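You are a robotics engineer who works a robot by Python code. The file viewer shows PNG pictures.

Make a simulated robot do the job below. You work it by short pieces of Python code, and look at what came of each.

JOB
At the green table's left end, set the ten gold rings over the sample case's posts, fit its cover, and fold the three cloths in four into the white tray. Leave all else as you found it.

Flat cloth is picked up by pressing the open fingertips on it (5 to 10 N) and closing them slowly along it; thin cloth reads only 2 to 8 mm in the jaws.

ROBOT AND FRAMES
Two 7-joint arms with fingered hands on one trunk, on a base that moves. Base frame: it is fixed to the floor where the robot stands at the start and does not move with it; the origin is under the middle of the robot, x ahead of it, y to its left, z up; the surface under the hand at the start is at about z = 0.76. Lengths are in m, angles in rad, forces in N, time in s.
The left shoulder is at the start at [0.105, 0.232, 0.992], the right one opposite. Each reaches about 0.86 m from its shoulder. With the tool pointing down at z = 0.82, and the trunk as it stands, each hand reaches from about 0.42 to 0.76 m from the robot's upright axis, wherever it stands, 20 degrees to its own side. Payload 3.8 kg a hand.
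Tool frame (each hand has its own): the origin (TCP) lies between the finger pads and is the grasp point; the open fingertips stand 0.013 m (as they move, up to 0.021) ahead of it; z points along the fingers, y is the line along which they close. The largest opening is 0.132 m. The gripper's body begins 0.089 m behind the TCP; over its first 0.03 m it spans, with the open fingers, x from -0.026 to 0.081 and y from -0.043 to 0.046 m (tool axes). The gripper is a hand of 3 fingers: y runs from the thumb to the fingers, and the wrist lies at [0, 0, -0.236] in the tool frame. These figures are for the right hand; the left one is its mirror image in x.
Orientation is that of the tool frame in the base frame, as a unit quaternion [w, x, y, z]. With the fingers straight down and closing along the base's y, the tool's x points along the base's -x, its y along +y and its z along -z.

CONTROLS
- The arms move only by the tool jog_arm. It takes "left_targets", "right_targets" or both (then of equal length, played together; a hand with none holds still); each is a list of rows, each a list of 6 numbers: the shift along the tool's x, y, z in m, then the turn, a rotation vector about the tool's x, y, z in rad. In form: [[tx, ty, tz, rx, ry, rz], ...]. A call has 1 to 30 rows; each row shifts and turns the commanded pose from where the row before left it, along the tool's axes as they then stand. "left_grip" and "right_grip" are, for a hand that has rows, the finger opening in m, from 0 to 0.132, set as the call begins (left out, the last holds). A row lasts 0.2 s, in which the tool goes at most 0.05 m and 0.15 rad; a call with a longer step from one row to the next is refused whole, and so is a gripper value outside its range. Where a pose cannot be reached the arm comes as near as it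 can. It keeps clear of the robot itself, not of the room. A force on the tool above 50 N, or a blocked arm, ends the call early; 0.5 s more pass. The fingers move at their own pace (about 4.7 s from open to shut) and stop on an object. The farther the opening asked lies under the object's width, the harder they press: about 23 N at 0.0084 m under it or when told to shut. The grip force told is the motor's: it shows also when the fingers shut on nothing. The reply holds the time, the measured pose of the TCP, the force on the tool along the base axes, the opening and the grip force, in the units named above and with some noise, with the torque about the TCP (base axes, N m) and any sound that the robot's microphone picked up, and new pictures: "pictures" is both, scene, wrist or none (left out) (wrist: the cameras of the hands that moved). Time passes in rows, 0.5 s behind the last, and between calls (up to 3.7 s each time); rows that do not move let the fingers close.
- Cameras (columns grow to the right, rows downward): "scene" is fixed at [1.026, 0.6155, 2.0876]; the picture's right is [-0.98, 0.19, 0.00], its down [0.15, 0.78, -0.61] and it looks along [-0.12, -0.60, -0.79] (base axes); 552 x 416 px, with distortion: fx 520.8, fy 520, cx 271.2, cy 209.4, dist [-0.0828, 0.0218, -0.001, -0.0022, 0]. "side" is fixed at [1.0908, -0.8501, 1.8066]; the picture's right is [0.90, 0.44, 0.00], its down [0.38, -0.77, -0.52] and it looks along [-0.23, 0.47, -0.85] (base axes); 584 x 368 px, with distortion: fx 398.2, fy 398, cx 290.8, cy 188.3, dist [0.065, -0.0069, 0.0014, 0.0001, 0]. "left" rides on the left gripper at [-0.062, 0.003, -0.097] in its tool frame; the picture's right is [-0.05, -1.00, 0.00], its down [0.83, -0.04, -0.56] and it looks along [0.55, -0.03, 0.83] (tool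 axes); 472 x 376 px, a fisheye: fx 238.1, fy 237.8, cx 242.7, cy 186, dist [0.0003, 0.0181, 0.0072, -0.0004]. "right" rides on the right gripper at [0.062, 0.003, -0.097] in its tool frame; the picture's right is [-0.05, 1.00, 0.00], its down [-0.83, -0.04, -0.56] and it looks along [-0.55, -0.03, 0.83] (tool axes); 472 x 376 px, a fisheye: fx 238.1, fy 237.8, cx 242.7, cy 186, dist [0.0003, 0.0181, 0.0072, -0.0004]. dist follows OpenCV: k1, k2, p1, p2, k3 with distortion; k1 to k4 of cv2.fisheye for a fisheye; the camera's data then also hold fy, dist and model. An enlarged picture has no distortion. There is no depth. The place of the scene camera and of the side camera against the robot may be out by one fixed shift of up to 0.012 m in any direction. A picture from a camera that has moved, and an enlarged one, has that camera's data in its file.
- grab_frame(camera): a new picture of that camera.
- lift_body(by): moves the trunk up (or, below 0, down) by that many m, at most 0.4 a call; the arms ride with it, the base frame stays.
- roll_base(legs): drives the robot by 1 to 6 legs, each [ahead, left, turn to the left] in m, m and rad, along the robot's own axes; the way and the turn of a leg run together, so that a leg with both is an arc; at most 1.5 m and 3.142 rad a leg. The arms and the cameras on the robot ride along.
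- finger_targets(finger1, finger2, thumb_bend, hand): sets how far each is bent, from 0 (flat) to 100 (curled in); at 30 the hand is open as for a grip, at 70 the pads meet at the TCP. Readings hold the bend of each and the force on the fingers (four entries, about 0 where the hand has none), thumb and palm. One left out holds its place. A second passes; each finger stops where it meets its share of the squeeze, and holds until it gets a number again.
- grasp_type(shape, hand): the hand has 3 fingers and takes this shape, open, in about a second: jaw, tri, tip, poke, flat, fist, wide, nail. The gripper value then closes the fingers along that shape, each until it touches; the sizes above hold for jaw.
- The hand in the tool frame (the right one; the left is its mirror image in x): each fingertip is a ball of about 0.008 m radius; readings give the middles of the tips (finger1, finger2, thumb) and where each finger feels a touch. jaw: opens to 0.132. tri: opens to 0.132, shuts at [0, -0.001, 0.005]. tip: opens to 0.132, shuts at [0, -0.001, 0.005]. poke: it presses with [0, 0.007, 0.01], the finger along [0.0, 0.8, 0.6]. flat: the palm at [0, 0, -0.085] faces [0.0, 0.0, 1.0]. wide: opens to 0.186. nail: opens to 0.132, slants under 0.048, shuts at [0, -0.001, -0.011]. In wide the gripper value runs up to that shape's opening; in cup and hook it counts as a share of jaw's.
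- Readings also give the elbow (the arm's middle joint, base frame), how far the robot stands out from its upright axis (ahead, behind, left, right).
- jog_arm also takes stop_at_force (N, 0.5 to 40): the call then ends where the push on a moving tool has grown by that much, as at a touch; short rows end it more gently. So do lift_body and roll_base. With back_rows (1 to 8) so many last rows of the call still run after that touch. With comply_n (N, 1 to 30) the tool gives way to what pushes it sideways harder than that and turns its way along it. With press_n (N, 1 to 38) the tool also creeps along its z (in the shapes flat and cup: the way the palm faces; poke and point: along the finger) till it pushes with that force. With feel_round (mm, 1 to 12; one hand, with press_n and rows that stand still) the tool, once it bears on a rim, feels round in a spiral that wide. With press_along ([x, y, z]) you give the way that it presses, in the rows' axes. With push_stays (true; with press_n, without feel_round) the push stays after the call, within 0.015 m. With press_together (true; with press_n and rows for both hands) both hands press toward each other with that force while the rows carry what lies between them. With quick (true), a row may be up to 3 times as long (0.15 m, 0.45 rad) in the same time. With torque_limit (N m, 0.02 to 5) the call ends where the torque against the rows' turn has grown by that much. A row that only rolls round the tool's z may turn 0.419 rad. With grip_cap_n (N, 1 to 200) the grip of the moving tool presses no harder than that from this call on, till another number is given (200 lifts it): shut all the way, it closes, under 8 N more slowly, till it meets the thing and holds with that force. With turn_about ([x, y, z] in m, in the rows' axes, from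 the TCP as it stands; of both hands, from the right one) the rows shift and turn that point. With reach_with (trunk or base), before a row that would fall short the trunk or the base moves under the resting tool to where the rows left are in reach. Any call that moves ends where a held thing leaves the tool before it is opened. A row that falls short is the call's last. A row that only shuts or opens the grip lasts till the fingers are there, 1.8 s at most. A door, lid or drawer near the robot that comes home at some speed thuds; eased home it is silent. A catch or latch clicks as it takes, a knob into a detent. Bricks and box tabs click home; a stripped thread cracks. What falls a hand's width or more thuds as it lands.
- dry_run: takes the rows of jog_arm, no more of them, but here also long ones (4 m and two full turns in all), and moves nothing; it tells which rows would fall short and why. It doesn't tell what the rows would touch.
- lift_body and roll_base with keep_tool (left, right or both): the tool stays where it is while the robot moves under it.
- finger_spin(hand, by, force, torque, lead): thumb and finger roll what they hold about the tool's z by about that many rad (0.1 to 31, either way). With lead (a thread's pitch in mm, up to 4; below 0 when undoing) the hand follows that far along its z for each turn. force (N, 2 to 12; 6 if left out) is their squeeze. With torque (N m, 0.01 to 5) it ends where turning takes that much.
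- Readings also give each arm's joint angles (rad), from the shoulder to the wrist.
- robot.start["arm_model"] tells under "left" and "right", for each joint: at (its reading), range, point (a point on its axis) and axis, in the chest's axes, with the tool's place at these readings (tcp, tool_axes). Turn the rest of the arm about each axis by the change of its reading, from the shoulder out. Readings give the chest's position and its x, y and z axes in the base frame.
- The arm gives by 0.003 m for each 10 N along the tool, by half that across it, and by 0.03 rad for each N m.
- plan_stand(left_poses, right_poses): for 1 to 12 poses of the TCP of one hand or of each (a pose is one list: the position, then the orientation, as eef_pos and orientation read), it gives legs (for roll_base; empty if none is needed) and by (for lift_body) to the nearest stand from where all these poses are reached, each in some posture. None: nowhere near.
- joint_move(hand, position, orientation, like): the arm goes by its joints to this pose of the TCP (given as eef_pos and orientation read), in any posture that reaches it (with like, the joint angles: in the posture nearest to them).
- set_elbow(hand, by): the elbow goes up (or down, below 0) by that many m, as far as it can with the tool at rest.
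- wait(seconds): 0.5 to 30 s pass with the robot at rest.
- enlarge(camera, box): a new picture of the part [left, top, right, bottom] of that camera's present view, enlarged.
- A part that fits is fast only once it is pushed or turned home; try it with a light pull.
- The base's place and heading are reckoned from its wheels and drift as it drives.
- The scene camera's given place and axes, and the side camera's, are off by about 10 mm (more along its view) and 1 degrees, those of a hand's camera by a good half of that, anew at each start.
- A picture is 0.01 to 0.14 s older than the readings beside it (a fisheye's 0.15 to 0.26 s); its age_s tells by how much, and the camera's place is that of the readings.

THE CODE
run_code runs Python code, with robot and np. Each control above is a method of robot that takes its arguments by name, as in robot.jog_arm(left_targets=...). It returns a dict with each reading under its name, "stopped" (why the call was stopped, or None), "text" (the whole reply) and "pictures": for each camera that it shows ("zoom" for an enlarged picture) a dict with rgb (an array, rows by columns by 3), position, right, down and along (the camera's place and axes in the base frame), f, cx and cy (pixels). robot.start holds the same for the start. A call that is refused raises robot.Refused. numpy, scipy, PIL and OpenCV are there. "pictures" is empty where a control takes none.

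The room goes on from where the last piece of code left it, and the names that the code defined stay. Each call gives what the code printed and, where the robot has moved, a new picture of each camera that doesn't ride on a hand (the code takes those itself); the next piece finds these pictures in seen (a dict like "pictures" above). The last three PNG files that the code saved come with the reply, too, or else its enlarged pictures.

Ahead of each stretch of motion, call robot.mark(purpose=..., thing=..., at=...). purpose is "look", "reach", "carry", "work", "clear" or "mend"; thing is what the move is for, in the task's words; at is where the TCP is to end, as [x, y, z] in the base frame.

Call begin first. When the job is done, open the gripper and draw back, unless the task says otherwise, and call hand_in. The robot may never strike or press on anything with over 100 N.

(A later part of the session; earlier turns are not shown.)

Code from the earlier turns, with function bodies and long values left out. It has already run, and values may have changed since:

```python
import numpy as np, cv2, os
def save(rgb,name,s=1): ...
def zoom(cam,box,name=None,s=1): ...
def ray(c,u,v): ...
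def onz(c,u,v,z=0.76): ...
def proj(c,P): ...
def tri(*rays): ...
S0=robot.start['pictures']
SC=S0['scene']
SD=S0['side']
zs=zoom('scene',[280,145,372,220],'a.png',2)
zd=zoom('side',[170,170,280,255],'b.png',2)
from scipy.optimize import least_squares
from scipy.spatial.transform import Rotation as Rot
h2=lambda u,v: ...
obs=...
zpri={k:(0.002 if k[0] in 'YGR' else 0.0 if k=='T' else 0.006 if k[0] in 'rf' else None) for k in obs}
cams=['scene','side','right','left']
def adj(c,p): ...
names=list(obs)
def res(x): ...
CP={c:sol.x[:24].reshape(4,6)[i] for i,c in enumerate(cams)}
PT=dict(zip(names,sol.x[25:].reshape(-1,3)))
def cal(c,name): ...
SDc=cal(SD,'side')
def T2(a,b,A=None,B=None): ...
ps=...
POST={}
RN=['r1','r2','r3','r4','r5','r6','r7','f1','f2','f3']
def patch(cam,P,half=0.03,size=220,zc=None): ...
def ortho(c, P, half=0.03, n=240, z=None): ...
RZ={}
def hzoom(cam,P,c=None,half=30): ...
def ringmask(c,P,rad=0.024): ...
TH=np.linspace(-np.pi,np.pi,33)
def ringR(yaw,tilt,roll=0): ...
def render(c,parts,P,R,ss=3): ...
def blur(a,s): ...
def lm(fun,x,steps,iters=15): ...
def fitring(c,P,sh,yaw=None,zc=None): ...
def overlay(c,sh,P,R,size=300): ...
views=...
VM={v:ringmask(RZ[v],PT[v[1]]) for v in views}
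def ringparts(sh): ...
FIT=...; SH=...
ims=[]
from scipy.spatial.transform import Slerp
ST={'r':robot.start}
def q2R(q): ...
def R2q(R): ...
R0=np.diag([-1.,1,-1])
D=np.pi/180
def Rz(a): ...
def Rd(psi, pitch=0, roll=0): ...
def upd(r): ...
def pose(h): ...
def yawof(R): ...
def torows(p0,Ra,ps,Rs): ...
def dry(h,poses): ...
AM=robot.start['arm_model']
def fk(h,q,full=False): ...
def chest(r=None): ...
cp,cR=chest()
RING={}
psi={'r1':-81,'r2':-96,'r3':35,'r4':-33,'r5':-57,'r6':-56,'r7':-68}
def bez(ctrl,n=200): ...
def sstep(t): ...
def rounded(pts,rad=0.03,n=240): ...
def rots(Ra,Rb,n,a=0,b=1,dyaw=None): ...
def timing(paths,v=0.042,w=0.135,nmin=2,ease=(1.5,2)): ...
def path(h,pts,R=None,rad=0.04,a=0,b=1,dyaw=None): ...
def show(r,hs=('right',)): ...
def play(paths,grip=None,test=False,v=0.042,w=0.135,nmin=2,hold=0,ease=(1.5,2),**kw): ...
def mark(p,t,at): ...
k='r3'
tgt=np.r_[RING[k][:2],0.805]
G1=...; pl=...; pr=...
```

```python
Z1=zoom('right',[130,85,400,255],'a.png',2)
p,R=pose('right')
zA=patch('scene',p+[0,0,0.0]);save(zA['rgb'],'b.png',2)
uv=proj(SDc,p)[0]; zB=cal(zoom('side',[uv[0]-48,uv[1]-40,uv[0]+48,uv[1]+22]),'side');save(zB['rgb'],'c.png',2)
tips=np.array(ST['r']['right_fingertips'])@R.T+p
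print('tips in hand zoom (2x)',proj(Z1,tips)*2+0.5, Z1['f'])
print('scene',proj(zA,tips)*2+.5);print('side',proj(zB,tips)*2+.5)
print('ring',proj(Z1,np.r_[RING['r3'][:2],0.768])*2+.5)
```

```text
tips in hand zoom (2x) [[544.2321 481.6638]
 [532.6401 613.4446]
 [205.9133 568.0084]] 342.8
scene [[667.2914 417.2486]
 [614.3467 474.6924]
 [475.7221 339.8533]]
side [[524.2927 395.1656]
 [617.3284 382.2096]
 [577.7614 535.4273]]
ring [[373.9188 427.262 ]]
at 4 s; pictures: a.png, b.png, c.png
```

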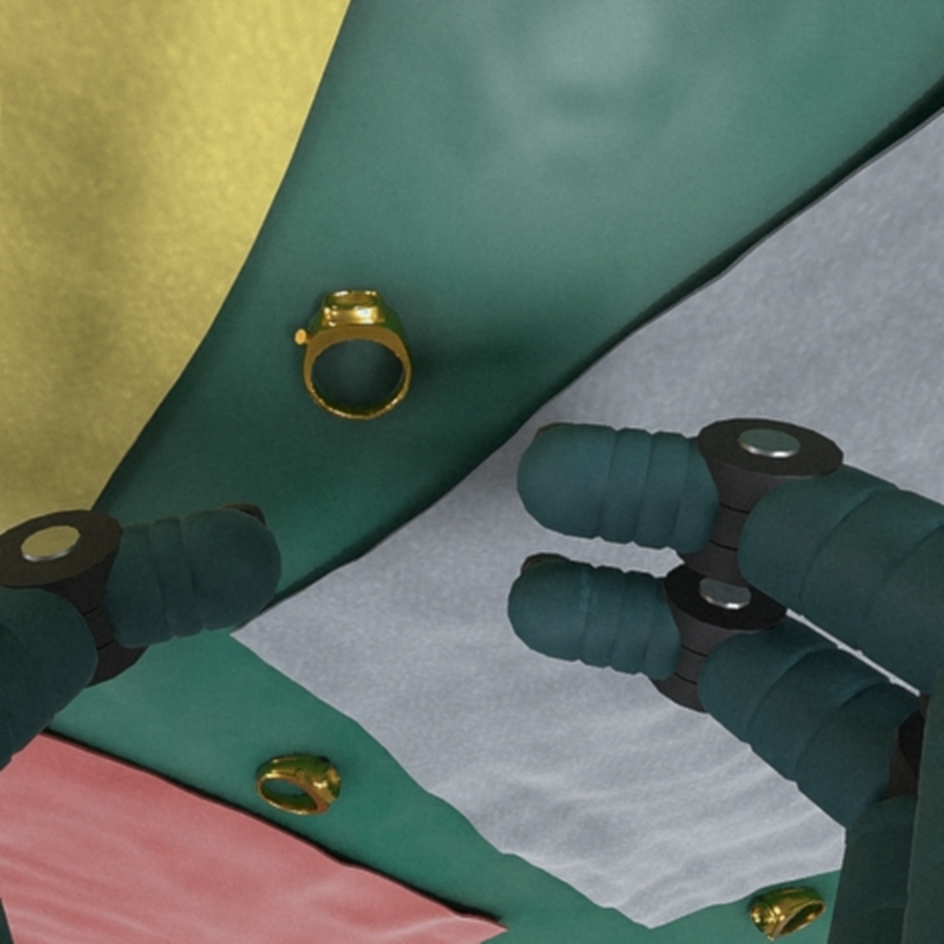

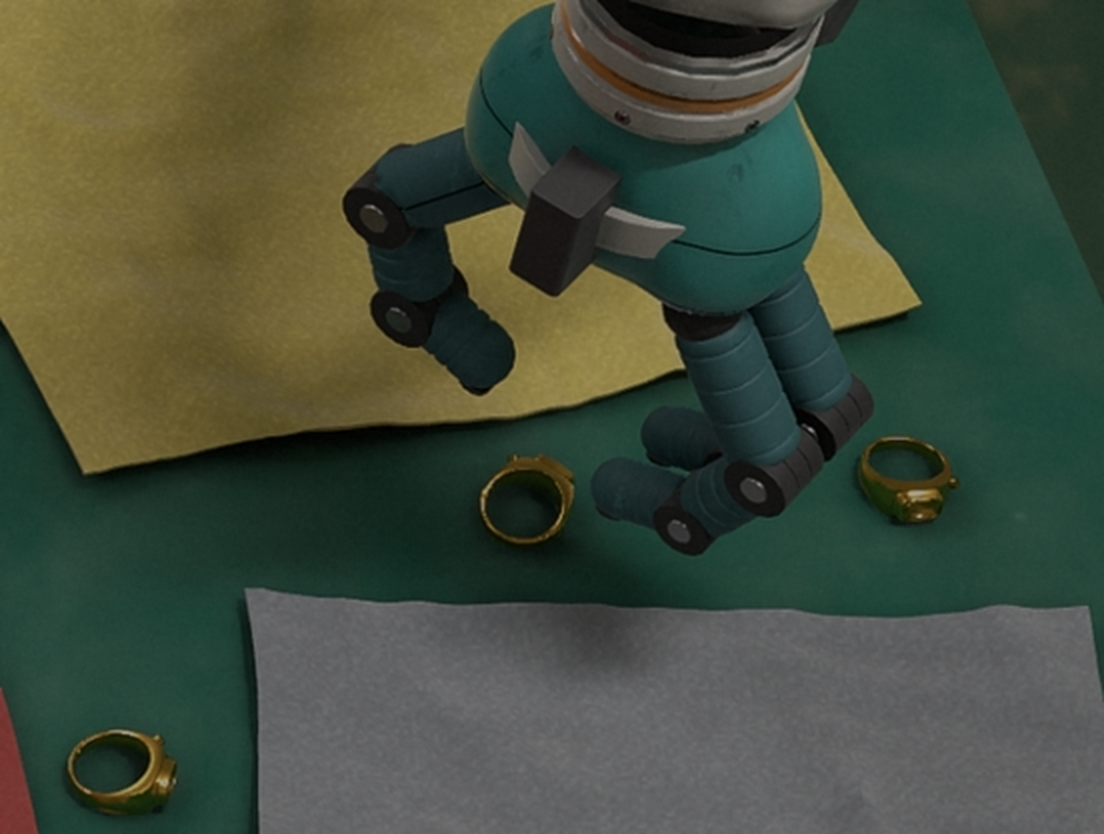

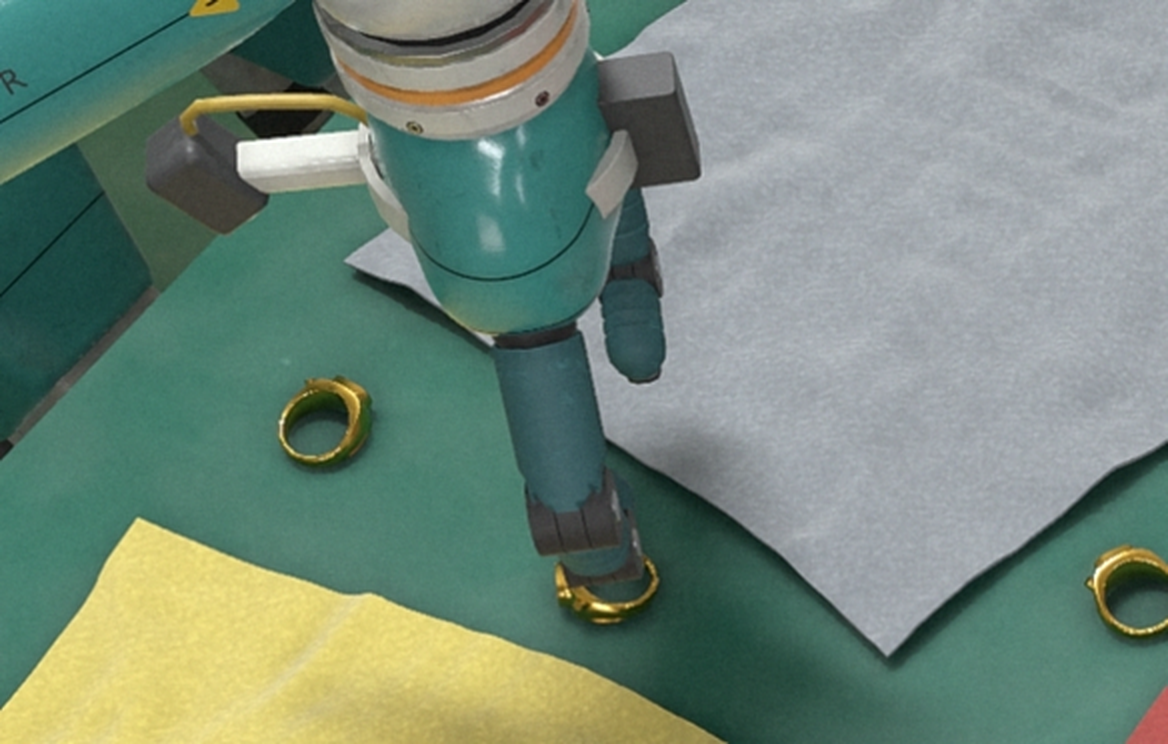

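```python
def intool(c,p,R):
    d=dict(c);d['position']=R.T@(c['position']-p)
    for a in('right','down','along'): d[a]=R.T@c[a]
    return d
def circ(c,P,r=0.008,n=60):
    d=np.array(P)-c['position'];L=np.linalg.norm(d);d/=L;a=np.cross(d,c['down']);a/=np.linalg.norm(a);b=np.cross(d,a)
    t=np.linspace(0,2*np.pi,n)[:,None];rr=r*np.sqrt(1-r*r/L/L)
    return proj(c,np.array(P)-d*r*r/L+rr*(a*np.cos(t)+b*np.sin(t)))
def draw(im,uv,col=(255,0,255),closed=False,s=1):
    cv2.polylines(im,[np.round(((np.asarray(uv)+.5)*s-.5)*16).astype(np.int32)],closed,col,1,cv2.LINE_AA,4)
def bright(im,g=0.6): return (255*(np.clip(np.asarray(im),0,255)/255.)**g).astype(np.uint8)
TZ={};ims=[]
for h in('right','left'):
    p,R=pose(h);g=robot.grab_frame(camera=h)['pictures'][h]
    for i,t in enumerate(ST['r'][h+'_fingertips']):
        z=intool(hzoom(h,p+R@np.array(t),g,40),p,R);TZ[h,i]=(z,np.array(t))
        im=bright(z['rgb']).copy();draw(im,circ(z,t));ims.append(im);print(h,i,proj(z,t),z['f'])
save(np.vstack([np.hstack(ims[:3]),np.hstack(ims[3:])]),'a.png')
```

```text
right 0 [[221.8232 248.6528]] 1277.8
right 1 [[222.5549 230.18  ]] 1279.7
right 2 [[250.4242 233.1436]] 1285.3
left 0 [[275.6377 258.3231]] 912.3
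left 1 [[264.5711 235.3846]] 1008.5
left 2 [[209.4101 240.7484]] 991.4
at 4 s; pictures: a.png
```

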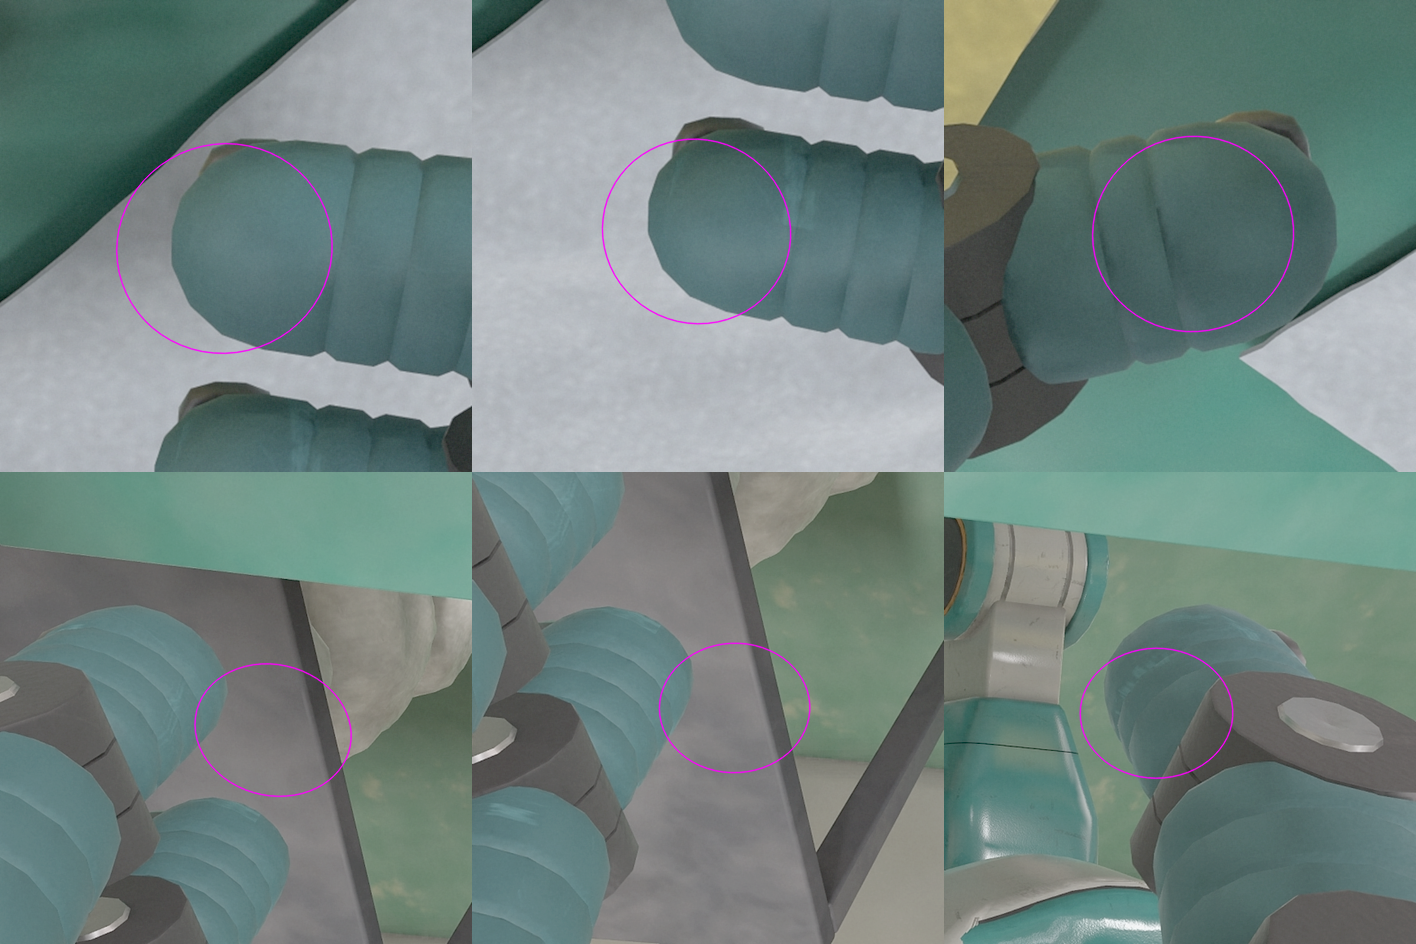

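```python
TIPOBS=[]
for key,pts in {('right',0):[(172,245),(177,205),(192,180),(175,275),(190,305),(222,333),(255,346)],
('right',1):[(176,215),(183,182),(178,240),(192,270),(218,296),(256,310)],
('right',2):[(392,230),(389,200),(378,172),(388,257),(375,285),(350,310),(320,329),(270,122)],
('left',0):[(135,133),(170,141),(200,160),(220,185),(227,215),(222,245),(100,137)],
('left',1):[(135,135),(170,141),(200,160),(217,185),(221,210),(214,240),(100,140)],
('left',2):[(260,133),(222,138),(190,158),(168,185),(160,212),(165,245),(300,140)]}.items():
    z,t=TZ[key];TIPOBS.append((key[0],z,t,key[1],pts))
def tipres(h,m,rad):
    r=[]
    for hh,z,t,i,pts in TIPOBS:
        if hh!=h:continue
        c=adj(z,m)
        for uv in pts:
            o,d=ray(c,*uv);r.append((np.linalg.norm(np.cross(t-o,d))-rad[int(i==2)])/0.0004)
    return r
MT={}
for h in('right','left'):
    s=least_squares(lambda x:np.r_[tipres(h,x[:6],x[6:]),x[:3]/0.005,x[3:6]/0.01,(x[6]-0.008)/0.0003,(x[7]-0.0088)/0.0004],np.r_[np.zeros(6),0.008,0.0088])
    MT[h]=s.x[:6];print(h,s.x,np.sqrt(np.mean(s.fun**2)))
def hcal(c,h,p,R,m=None):
    d=adj(intool(c,p,R),MT[h] if m is None else m);e=dict(d);e['position']=p+R@d['position']
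    for a in('right','down','along'): e[a]=R@d[a]
    return e
p,R=pose('right');G1p=(p,R)
obs1={'Yc':(232,422),'Ga':(863,66),'Gd':(387,438),'Gc':(653,611),'Rb':(569,619),'Rc':(406,692)}
del obs1['Yc']
P0={h:(np.array(robot.start[h+'_eef_pos']),q2R(robot.start[h+'_orientation'])) for h in('left','right')}
ringobs=[]  # (camera key, ring, zoom cam nominal, uv of ring centre)
def uncal(c,name):
    p_=CP[name];Rm=Rot.from_rotvec(p_[3:]).as_matrix().T;d=dict(c);d['position']=c['position']-p_[:3]
    for a in('right','down','along'): d[a]=Rm@c[a]
    return d
for v in FIT:
    if v in[('scene','f2'),('scene','r7')]:continue
    ringobs.append((v[0],v[1],uncal(VM[v],v[0]),proj(VM[v],np.r_[FIT[v][:2],0.768])[0]))
G1c=hcal(G1,'right',p,R)
for k in('r3','r4','r7'):
    z=hzoom('right',np.r_[RING[k][:2],0.766],G1c,34);m=ringmask(hcal(z,'right',p,R),np.r_[RING[k][:2],0.766]);x,e=fitring(m,np.r_[RING[k][:2],0.766],SH,yaw=RING[k][2]*D);print(k,x,x[2]/D,e,RING[k])
    ringobs.append(('g1',k,z,proj(hcal(z,'right',p,R),np.r_[x[:2],0.766])[0]))
tipsW=np.array(ST['r']['right_fingertips'])@R.T+p
zAn=uncal(zA,'scene');tipsc=[(673,437),(620,487),(484,356)]
names2=[k for k in names]
def res2(x):
    cp=x[:24].reshape(4,6);zt=x[24];off=x[25:34].reshape(3,3);X=dict(zip(names2,x[34:].reshape(-1,3)));r=[]
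    def C(key,c):
        if key in('scene','side'):return adj(c,cp[cams.index(key)])
        h,(p_,R_),o={'right':('right',P0['right'],off[0]),'left':('left',P0['left'],off[1]),'g1':('right',G1p,off[2])}[key]
        d=hcal(c,h,p_,R_,cp[cams.index(h)]);d['position']=d['position']+o;return d
    CC={c:C(c,S0[c]) for c in cams};g=C('g1',G1)
    for k in names2:
        if k not in RN:
            for c,uv in obs[k].items(): r+=list((proj(CC[c],X[k])[0]-h2(*uv))/0.6)
        if k in RN:r.append((X[k][2]-zt-0.0045)/0.0003)
        elif zpri[k] is not None:r.append((X[k][2]-zt-zpri[k]*2)/0.002)
        if k in obs1:r+=list((proj(g,X[k])[0]-h2(*obs1[k]))/0.7)
    for key,k,c,uv in ringobs:
        c=C(key,c);r+=list((proj(c,X[k])[0]-uv)/c['f']*np.linalg.norm(X[k]-c['position'])/0.0005)
    r+=list(((proj(adj(zAn,cp[0]),tipsW+off[2])-[h2(*a) for a in tipsc])/2).ravel())
    for i,c in enumerate(cams):
        s=(0.012,0.02) if i<2 else (0.005,0.01);r+=list(cp[i,:3]/s[0])+list(cp[i,3:]/s[1])
    r+=tipres('right',cp[2],[0.0079,0.0088])+tipres('left',cp[3],[0.0079,0.0088])
    r+=list(off[2]/0.0003)+list(off[0]/0.0015)+list(off[1]/0.004)+[(zt-0.76)/0.01]
    return np.array(r)
s=least_squares(res2,np.r_[CP['scene'],CP['side'],MT['right'],MT['left'],0.763,np.zeros(9),np.array([PT[k] for k in names2]).ravel()],loss='soft_l1',x_scale=0.001)
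print(s.x[:24].reshape(4,6),s.x[24],s.x[25:34],np.sqrt(np.mean(s.fun**2)))
PT2=dict(zip(names2,s.x[34:].reshape(-1,3)))
for k in RN:print(k,PT2[k],RING[k])
```

```text
right [-0.0007 -0.0035  0.0016 -0.0002 -0.0076  0.      0.0077  0.0085] 0.5000922877417139
left [ 0.0094  0.0066  0.0031  0.0032  0.0199 -0.0709  0.0088  0.0094] 5.051277411291
r3 [ 0.4493 -0.2712  3.8134] 218.49181904027694 67.94536590576172 [  0.4543  -0.2599 215.61  ]
r4 [ 0.5776 -0.2167  2.5983] 148.87205567142152 27.669986724853516 [  0.5871  -0.204  146.6936]
r7 [ 0.6511 -0.0724  4.8638] 278.673502603713 37.98749923706055 [  0.664   -0.0568 290.6971]
[[-0.0111  0.0047  0.0034 -0.007  -0.0321  0.0127]
 [ 0.0134 -0.0031 -0.0015 -0.0056 -0.002   0.0071]
 [-0.0016 -0.0052  0.0027 -0.0072 -0.0069 -0.0178]
 [ 0.0083  0.0004  0.0018 -0.014   0.002  -0.0214]] 0.7555008241771253 [-0.0025 -0.003  -0.0005 -0.002  -0.0137 -0.0031  0.0001  0.0001  0.    ] 2.1191481636766185
r1 [ 0.3026 -0.4584  0.7599] [ 0.3042 -0.4447 99.274 ]
r2 [ 0.3476 -0.261   0.7599] [ 0.3518 -0.2496 83.6708]
r3 [ 0.4516 -0.2695  0.76  ] [  0.4543  -0.2599 215.61  ]
r4 [ 0.5837 -0.2105  0.76  ] [  0.5871  -0.204  146.6936]
r5 [ 0.332  -0.0651  0.76  ] [  0.3397  -0.0557 123.1723]
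r6 [ 0.544  -0.0031  0.76  ] [  0.5518   0.0025 305.863 ]
r7 [ 0.6574 -0.0596  0.76  ] [  0.664   -0.0568 290.6971]
f1 [ 0.9519 -0.4275  0.76  ] [  0.9499  -0.4262 221.4583]
f2 [ 1.1519 -0.3109  0.76  ] [  1.1516  -0.3145 183.5591]
f3 [ 1.4373 -0.4378  0.7599] [  1.4329  -0.445  304.316 ]
at 4 s; pictures: 084_zoom.png, 085_zoom.png, 086_zoom.png
```

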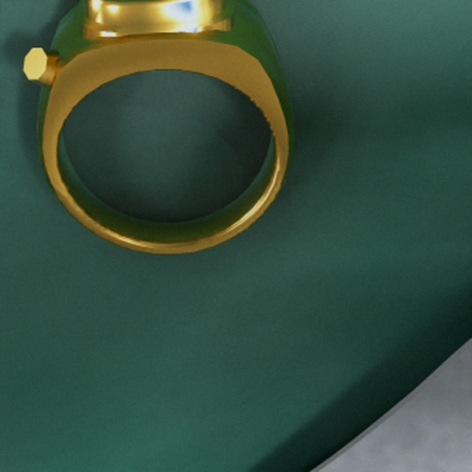

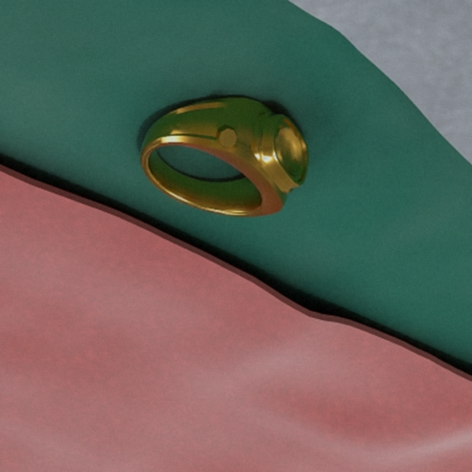

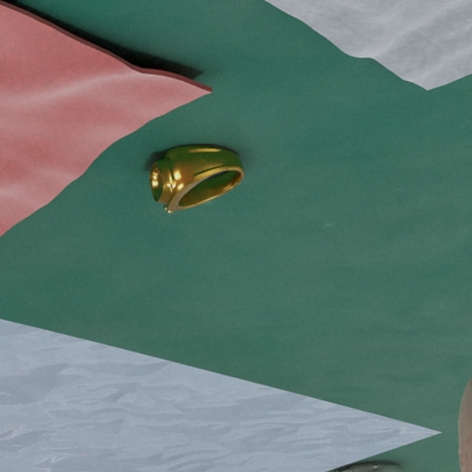

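```python
TIPOBS=[o for o in TIPOBS if o[0]=='right']
s=least_squares(res2,np.r_[CP['scene'],CP['side'],MT['right'],np.zeros(6),0.758,np.zeros(9),np.array([PT2[k] for k in names2]).ravel()],loss='soft_l1',x_scale=0.001)
print(s.x[:24].reshape(4,6),s.x[24],s.x[25:34],np.sqrt(np.mean(s.fun**2)))
PT2=dict(zip(names2,s.x[34:].reshape(-1,3)))
CP1=dict(CP); zs_n=zs; zd_n=zd
CP['scene'],CP['side'],MT['right'],MT['left']=s.x[:24].reshape(4,6); ZT=s.x[24]
SCc=cal(SC,'scene');SDc=cal(SD,'side');zsC=cal(zs,'scene');zdC=cal(zd,'side')
for k,(a,b) in ps.items(): POST[k]=T2(a,b,zsC,zdC)[0]
for k in RN: RING[k][:2]=PT2[k][:2];print(k,PT2[k])
print(POST)
def hframe(h):
    p,R=pose(h);return hcal(robot.grab_frame(camera=h)['pictures'][h],h,p,R)
def hz(h,P,half=None,size=0.024):
    p,R=pose(h);g=hframe(h)
    if half is None: half=int(np.clip(size/np.linalg.norm(np.array(P)-g['position'])*238,32,110))
    return hcal(hzoom(h,P,g,half),h,p,R)
def seering(h,k,zt,name='a.png'):
    P=np.r_[RING[k][:2],zt+0.0045];z=hz(h,P,size=0.03);m=ringmask(z,P);x,e=fitring(m,P,SH,yaw=RING[k][2]*D)
    save(overlay(m,SH,np.r_[x[:2],P[2]],ringR(x[2],SH[-1]),400),name)
    print('ring',k,'seen',x[:2],round(x[2]/D,1),'err',round(e,1),'shift mm',(x[:2]-RING[k][:2])*1000);return np.r_[x[:2],x[2]/D]
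x=seering('right','r3',ZT)
# finger joints in tool frame
p,R=pose('right');zt_=intool(hcal(Z1,'right',p,R),p,R)
for nm,uv,xx in[('f1 dip',(770,443),0.0125+0.0095),('f2 dip',(725,595),-0.0122+0.0095),('th dip',(50,542),0.0104)]:
    o,d=ray(zt_,*h2(*uv));print(nm,o+d*(xx-o[0])/d[0])
# post profile
im=cv2.resize(np.asarray(zsC['rgb']).astype(np.uint8),None,fx=3,fy=3,interpolation=cv2.INTER_CUBIC)
t=np.linspace(0,2*np.pi,40)
for k in('n2','f2'):
    for dz,rr in[(0,0.004),(-0.009,0.0085),(-0.021,0.0085)]:
        draw(im,proj(zsC,POST[k]+np.stack([rr*np.cos(t),rr*np.sin(t),0*t+dz],1)),s=3)
save(im[330:780,800:1300],'b.png',2)
```

```text
[[ 0.001  -0.0025  0.0012 -0.0092 -0.0329 -0.003 ]
 [ 0.0024 -0.0139 -0.0016 -0.0055 -0.0025 -0.0097]
 [-0.0017 -0.0041  0.0027 -0.0066 -0.0068 -0.0015]
 [ 0.0031 -0.0059  0.006   0.003   0.0052 -0.0025]] 0.7555515531327436 [-0.0029 -0.001  -0.0005 -0.0019 -0.003  -0.0031  0.0001  0.0001  0.    ] 0.6385733990730957
r1 [ 0.2995 -0.4559  0.76  ]
r2 [ 0.3476 -0.2593  0.76  ]
r3 [ 0.4513 -0.2695  0.7601]
r4 [ 0.5844 -0.2127  0.76  ]
r5 [ 0.3353 -0.0631  0.76  ]
r6 [ 0.5481 -0.0046  0.76  ]
r7 [ 0.6605 -0.0631  0.76  ]
f1 [ 0.9487 -0.4358  0.7601]
f2 [ 1.1507 -0.3224  0.7601]
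f3 [ 1.4339 -0.4541  0.76  ]
{'n0': array([ 0.6077, -0.538 ,  0.7913]), 'n1': array([ 0.6102, -0.5004,  0.7908]), 'n2': array([ 0.613 , -0.4635,  0.791 ]), 'n3': array([ 0.6153, -0.4263,  0.7909]), 'n4': array([ 0.6176, -0.3892,  0.7906]), 'f0': array([ 0.6454, -0.5401,  0.7912]), 'f1': array([ 0.6476, -0.5032,  0.7911]), 'f2': array([ 0.6503, -0.4658,  0.7912]), 'f3': array([ 0.6526, -0.4286,  0.7909]), 'f4': array([ 0.655 , -0.3915,  0.7909])}
ring r3 seen [ 0.4514 -0.2695] 216.4 err 44.8 shift mm [0.0917 0.034 ]
f1 dip [ 0.022   0.0436 -0.0225]
f2 dip [-0.0027  0.0451 -0.0202]
th dip [ 0.0104 -0.0464 -0.0187]
at 4 s; pictures: a.png, b.png
```

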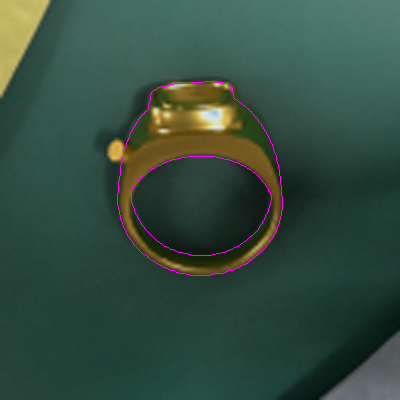

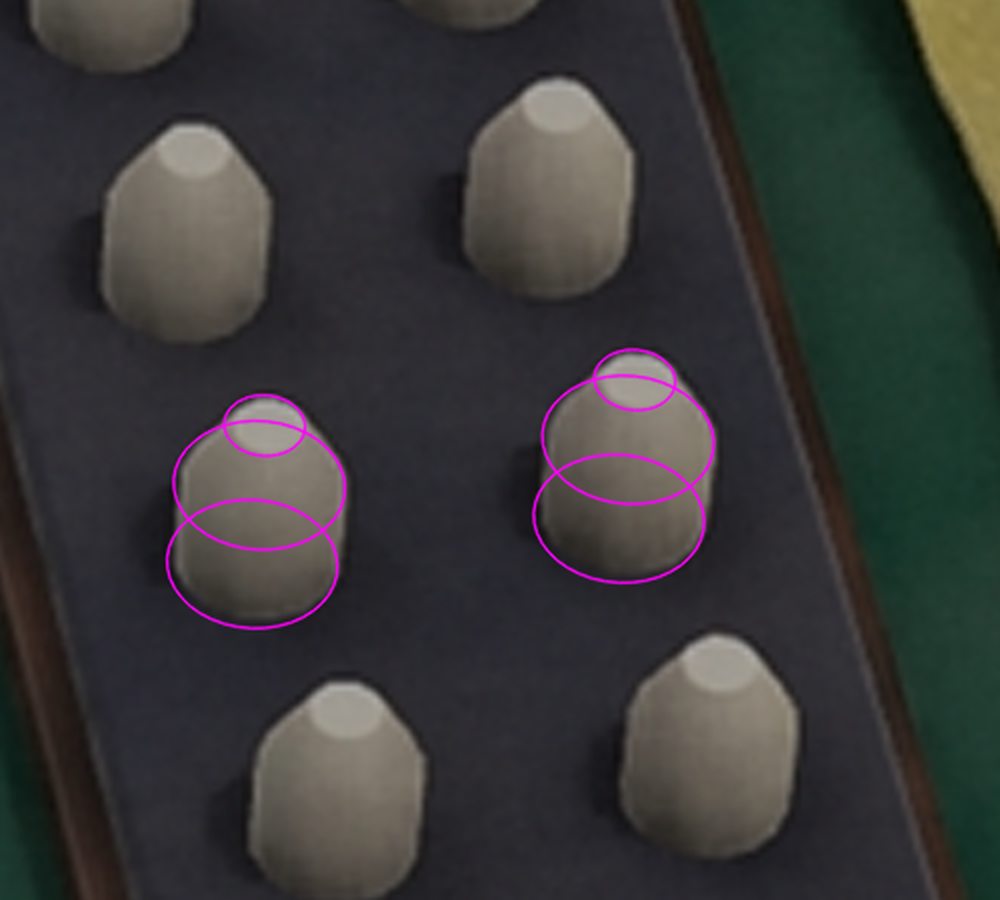

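```python
Z6=[0.]*6
def jog(h,rows,grip=None,**kw):
    a={h+'_targets':rows}
    if grip is not None:a[h+'_grip']=grip
    r=upd(robot.jog_arm(**a,**kw));show(r,(h,));return r
RING['r3']=x
R=Rd(x[2]-180);g=np.r_[x[:2],ZT+0.004]-R@np.array([0,0.0012,0])
mark('reach','gold ring',g-[0,0,0.005])
r=play({'right':path('right',[g+[0,0,0.022],g],R,rad=0.02,b=0.6)},v=0.015)
r=jog('right',[Z6]*5,press_n=3)
print(r['right_fingertips'])
z=hz('right',g,60);save(bright(z['rgb'],0.8),'a.png',2)
```

```text
t=5.9 right p=[0.4526, -0.2706, 0.7595] yaw=36.4 z=[-0.003  0.001 -1.   ] F=[-0.1, -0.2, -0.1] w=0.0337 gf=0.0 ff=[0.1, 0.0, 0.1, 0.1, 0.0, 0.1] stop=None
  | right joints allow a turn about the tool's z of: [4.189, -1.745]
t=7.2 right p=[0.4526, -0.2708, 0.7544] yaw=36.4 z=[-0.003  0.001 -1.   ] F=[-0.2, 0.0, 0.1] w=0.0337 gf=0.0 ff=[0.0, 0.0, 0.0, 0.1, 0.1, 0.0] stop=None
  | right joints allow a turn about the tool's z of: [4.189, -1.745]
[[0.0125, 0.0248, -0.0111], [-0.0122, 0.025, -0.011], [0.0004, -0.0262, -0.0119]]
at 7 s; pictures: scene, side, a.png
```

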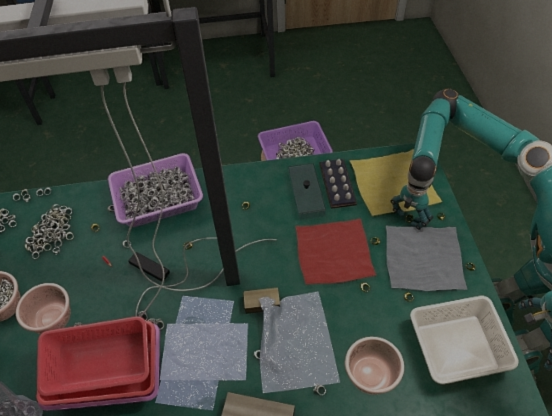

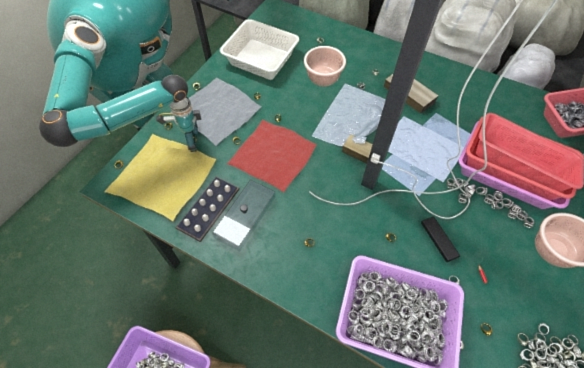

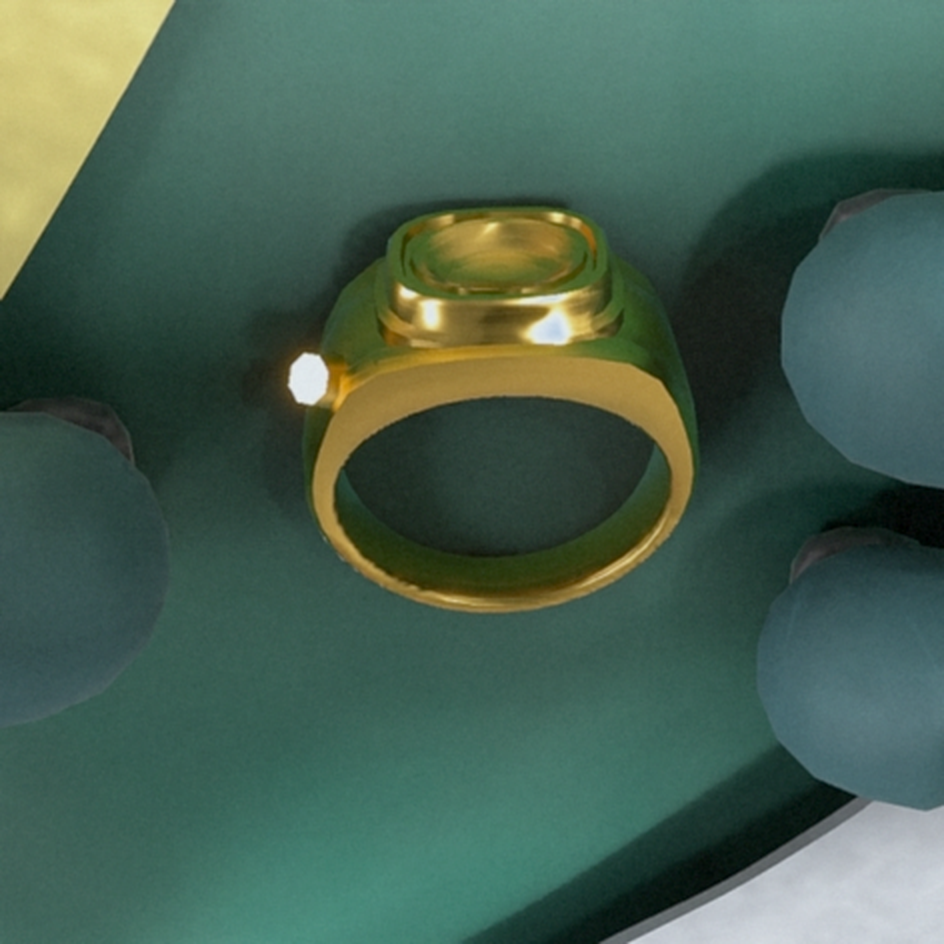

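```python
x2=seering('right','r3',ZT)
r=jog('right',[Z6]*6,press_n=3)
print(r['text'])
```

```text
ring r3 seen [ 0.4503 -0.2702] 216.2 err 84.4 shift mm [-1.1024 -0.6583]
t=8.8 right p=[0.4527, -0.2706, 0.7526] yaw=36.4 z=[-0.002 -0.001 -1.   ] F=[-0.4, -0.3, 3.5] w=0.0342 gf=0.0 ff=[1.6, 0.4, 0.0, 0.0, 1.2, 0.1] stop=None
  | right joints allow a turn about the tool's z of: [4.189, -1.745]
t: 8.8
left_eef_pos: [0.3598, 0.2497, 0.9703]
left_orientation: [-0.004, 0.001, 1.0, 0.002]
left_ft_force: [-0.2, 0.1, 0.1]
left_mean force: [-0.29, 0.06, 0.1]
left_ft_torque: [-0.02, -0.03, -0.01]
left_grip_width: 0.1319
left_grip_force: 0.0
left_shape: jaw
left_bend: [30.0, 30.0, 30.0]
left_finger forces: [0.0, 0.1, 0.0, 0.1, 0.0, 0.1]
left_fingertips: [[-0.0119, 0.0739, 0.0051], [0.0117, 0.0739, 0.0051], [0.0005, -0.0748, 0.0043]]
left_joint angles: [2.32, 1.63, -0.984, 2.194, -0.925, 1.906, -0.325]
left_elbow: [0.2511, 0.5033, 1.0941]
right_eef_pos: [0.4527, -0.2706, 0.7526]
right_orientation: [-0.001, -0.312, 0.95, 0.0]
right_ft_force: [-0.4, -0.3, 3.5]
right_mean force: [-0.27, -0.28, 2.49]
right_ft_torque: [0.02, -0.01, 0.01]
right_grip_width: 0.0342
right_grip_force: 0.0
right_shape: nail
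right_bend: [64.0, 64.0, 48.0]
right_finger forces: [1.6, 0.4, 0.0, 0.0, 1.2, 0.1]
right_fingertips: [[0.0125, 0.0248, -0.0111], [-0.0122, 0.025, -0.011], [0.0004, -0.0262, -0.0119]]
right_touch: [[0.0143, 0.0203, -0.0032], [-0.0064, 0.0202, -0.0027], [0.0003, -0.0266, -0.0029]]
right_joint angles: [1.606, 1.515, -0.935, 2.135, 1.618, -1.559, -1.175]
right_elbow: [0.2751, -0.5111, 0.9912]
right joints allow a turn about the tool's z of: [4.189, -1.745]
trunk travel left (down, up): [-0.278, 0.203]
robot x, y, heading: [0.0025, 0.0014, 0.002]
stands out: [0.51, 0.29, 0.57, 0.58]
chest position: [0.0585, 0.0002, 0.9817]
chest axes: [[0.8314, 0.0, -0.5557], [0.0, 1.0, -0.0001], [0.5557, 0.0001, 0.8314]]
at 9 s; pictures: scene, side, a.png
```

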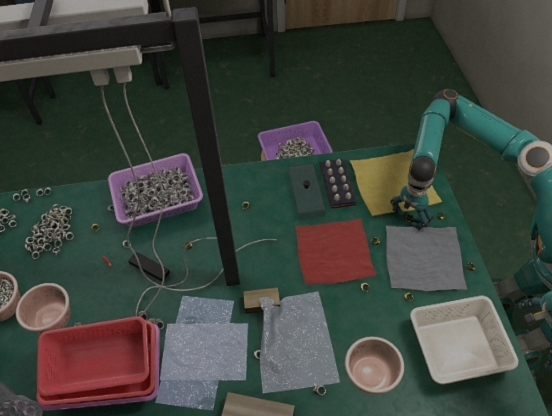

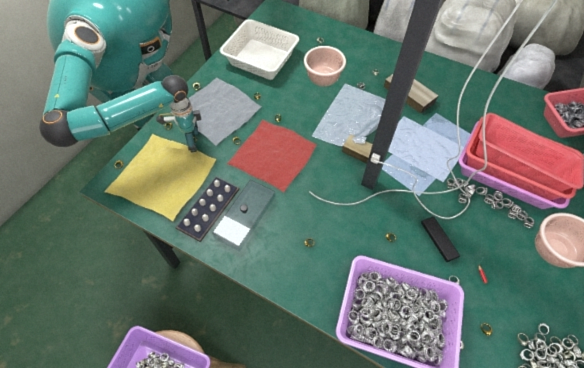

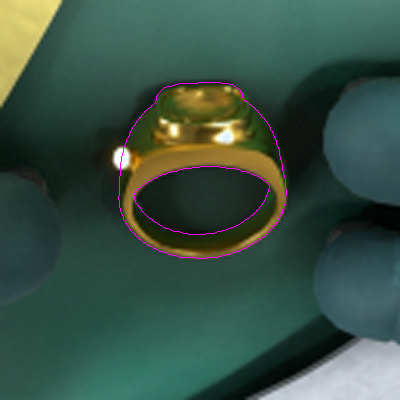

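```python
r=jog('right',[Z6]*5,grip=0.0,press_n=3,grip_cap_n=5)
print(r['right_fingertips'],r.get('right_touch'),r['right_bend'])
p,R=pose('right');z=hz('right',p+[0,0,0.007],60);save(bright(z['rgb'],0.8),'a.png',1.5)
```

```text
t=11.0 right p=[0.4524, -0.2701, 0.7526] yaw=36.4 z=[-0.003  0.001 -1.   ] F=[-0.5, 0.3, 2.6] w=0.0151 gf=4.5 ff=[4.4, 2.4, 0.1, 0.0, 4.8, 0.1] stop=None
  | right joints allow a turn about the tool's z of: [4.189, -1.745]
[[0.0114, 0.0146, -0.0116], [-0.0117, 0.0135, -0.0107], [0.0002, -0.0193, -0.0122]] [[0.009, 0.0103, -0.0048], [-0.0072, 0.0081, -0.0063], [0.0007, -0.0119, -0.0118]] [71.0, 72.0, 53.0]
at 11 s; pictures: scene, side, a.png
```

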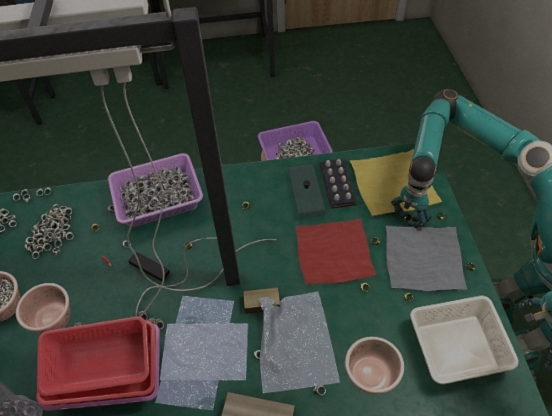

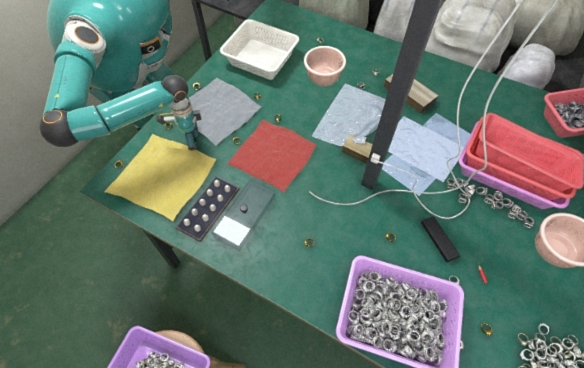

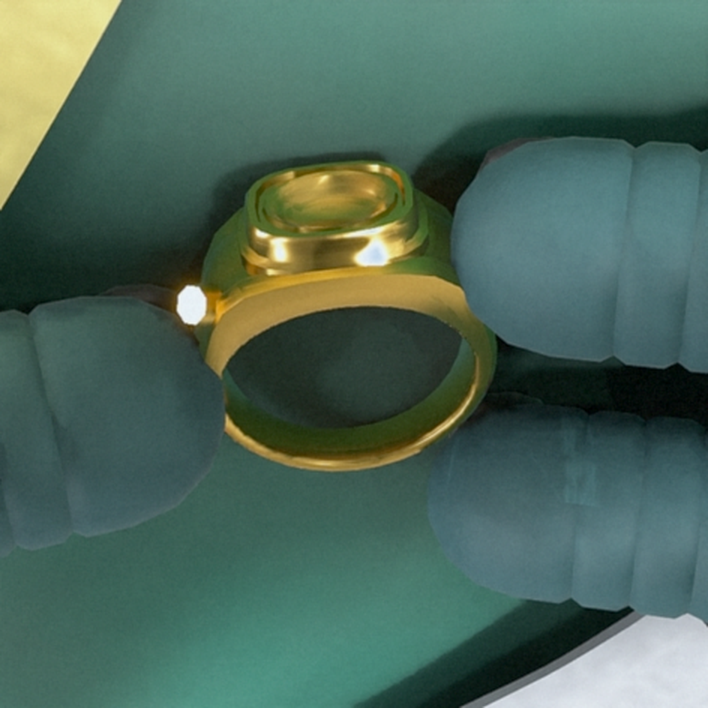

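```python
def slowends(P,v=0.042,d0=0.016,v0=0.008,d1=0.0,v1=0.01):
    s=np.r_[0,np.cumsum(np.linalg.norm(np.diff(P,axis=0),axis=1))];m=(s[1:]+s[:-1])/2
    vv=np.full(len(m),v)
    if d0:vv=np.minimum(vv,v0+np.maximum(0,m-d0)*0.8)
    if d1:vv=np.minimum(vv,v1+np.maximum(0,s[-1]-m-d1)*0.8)
    return vv
def carry(h,tgt,R,ztop=0.83,what='gold ring',at=None,via=None,dyaw=None):
    p,_=pose(h);mark('carry',what,tgt if at is None else at)
    pts=[np.r_[p[:2],ztop]]+(via or [])+[np.r_[tgt[:2],ztop],tgt]
    pa=path(h,pts,R,rad=0.055,a=0.1,b=0.92,dyaw=dyaw)
    return play({h:pa},v=slowends(pa[0]),ease=(0.6,2))
k='n0';tgt=np.r_[POST[k][:2],0.802]
r=carry('right',tgt,Rd(41),at=np.r_[tgt[:2],0.778])
print(r['right_fingertips'],r.get('right_touch'))
p,R=pose('right');z=hz('right',p,80);save(bright(z['rgb'],0.8),'a.png',2)
zA=patch('scene',p);save(zA['rgb'],'b.png',1.5)
uv=proj(SDc,p)[0]; zB=cal(zoom('side',[uv[0]-48,uv[1]-35,uv[0]+48,uv[1]+27]),'side');save(zB['rgb'],'c.png',1.5)
```

```text
t=14.0 right p=[0.6078, -0.5377, 0.7995] yaw=41.0 z=[-0.004 -0.001 -1.   ] F=[0.1, 0.0, -0.1] w=0.0147 gf=5.1 ff=[3.9, 2.4, 0.1, 0.0, 4.6, 0.1] stop=None
  | right joints allow a turn about the tool's z of: [5.411, -0.524]
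[[0.0114, 0.0146, -0.0116], [-0.0117, 0.0135, -0.0107], [0.0002, -0.0193, -0.0122]] [[0.0073, 0.0094, -0.0064], [-0.0069, 0.0078, -0.0049], [0.0006, -0.0122, -0.0106]]
at 14 s; pictures: scene, side, a.png, b.png, c.png
```

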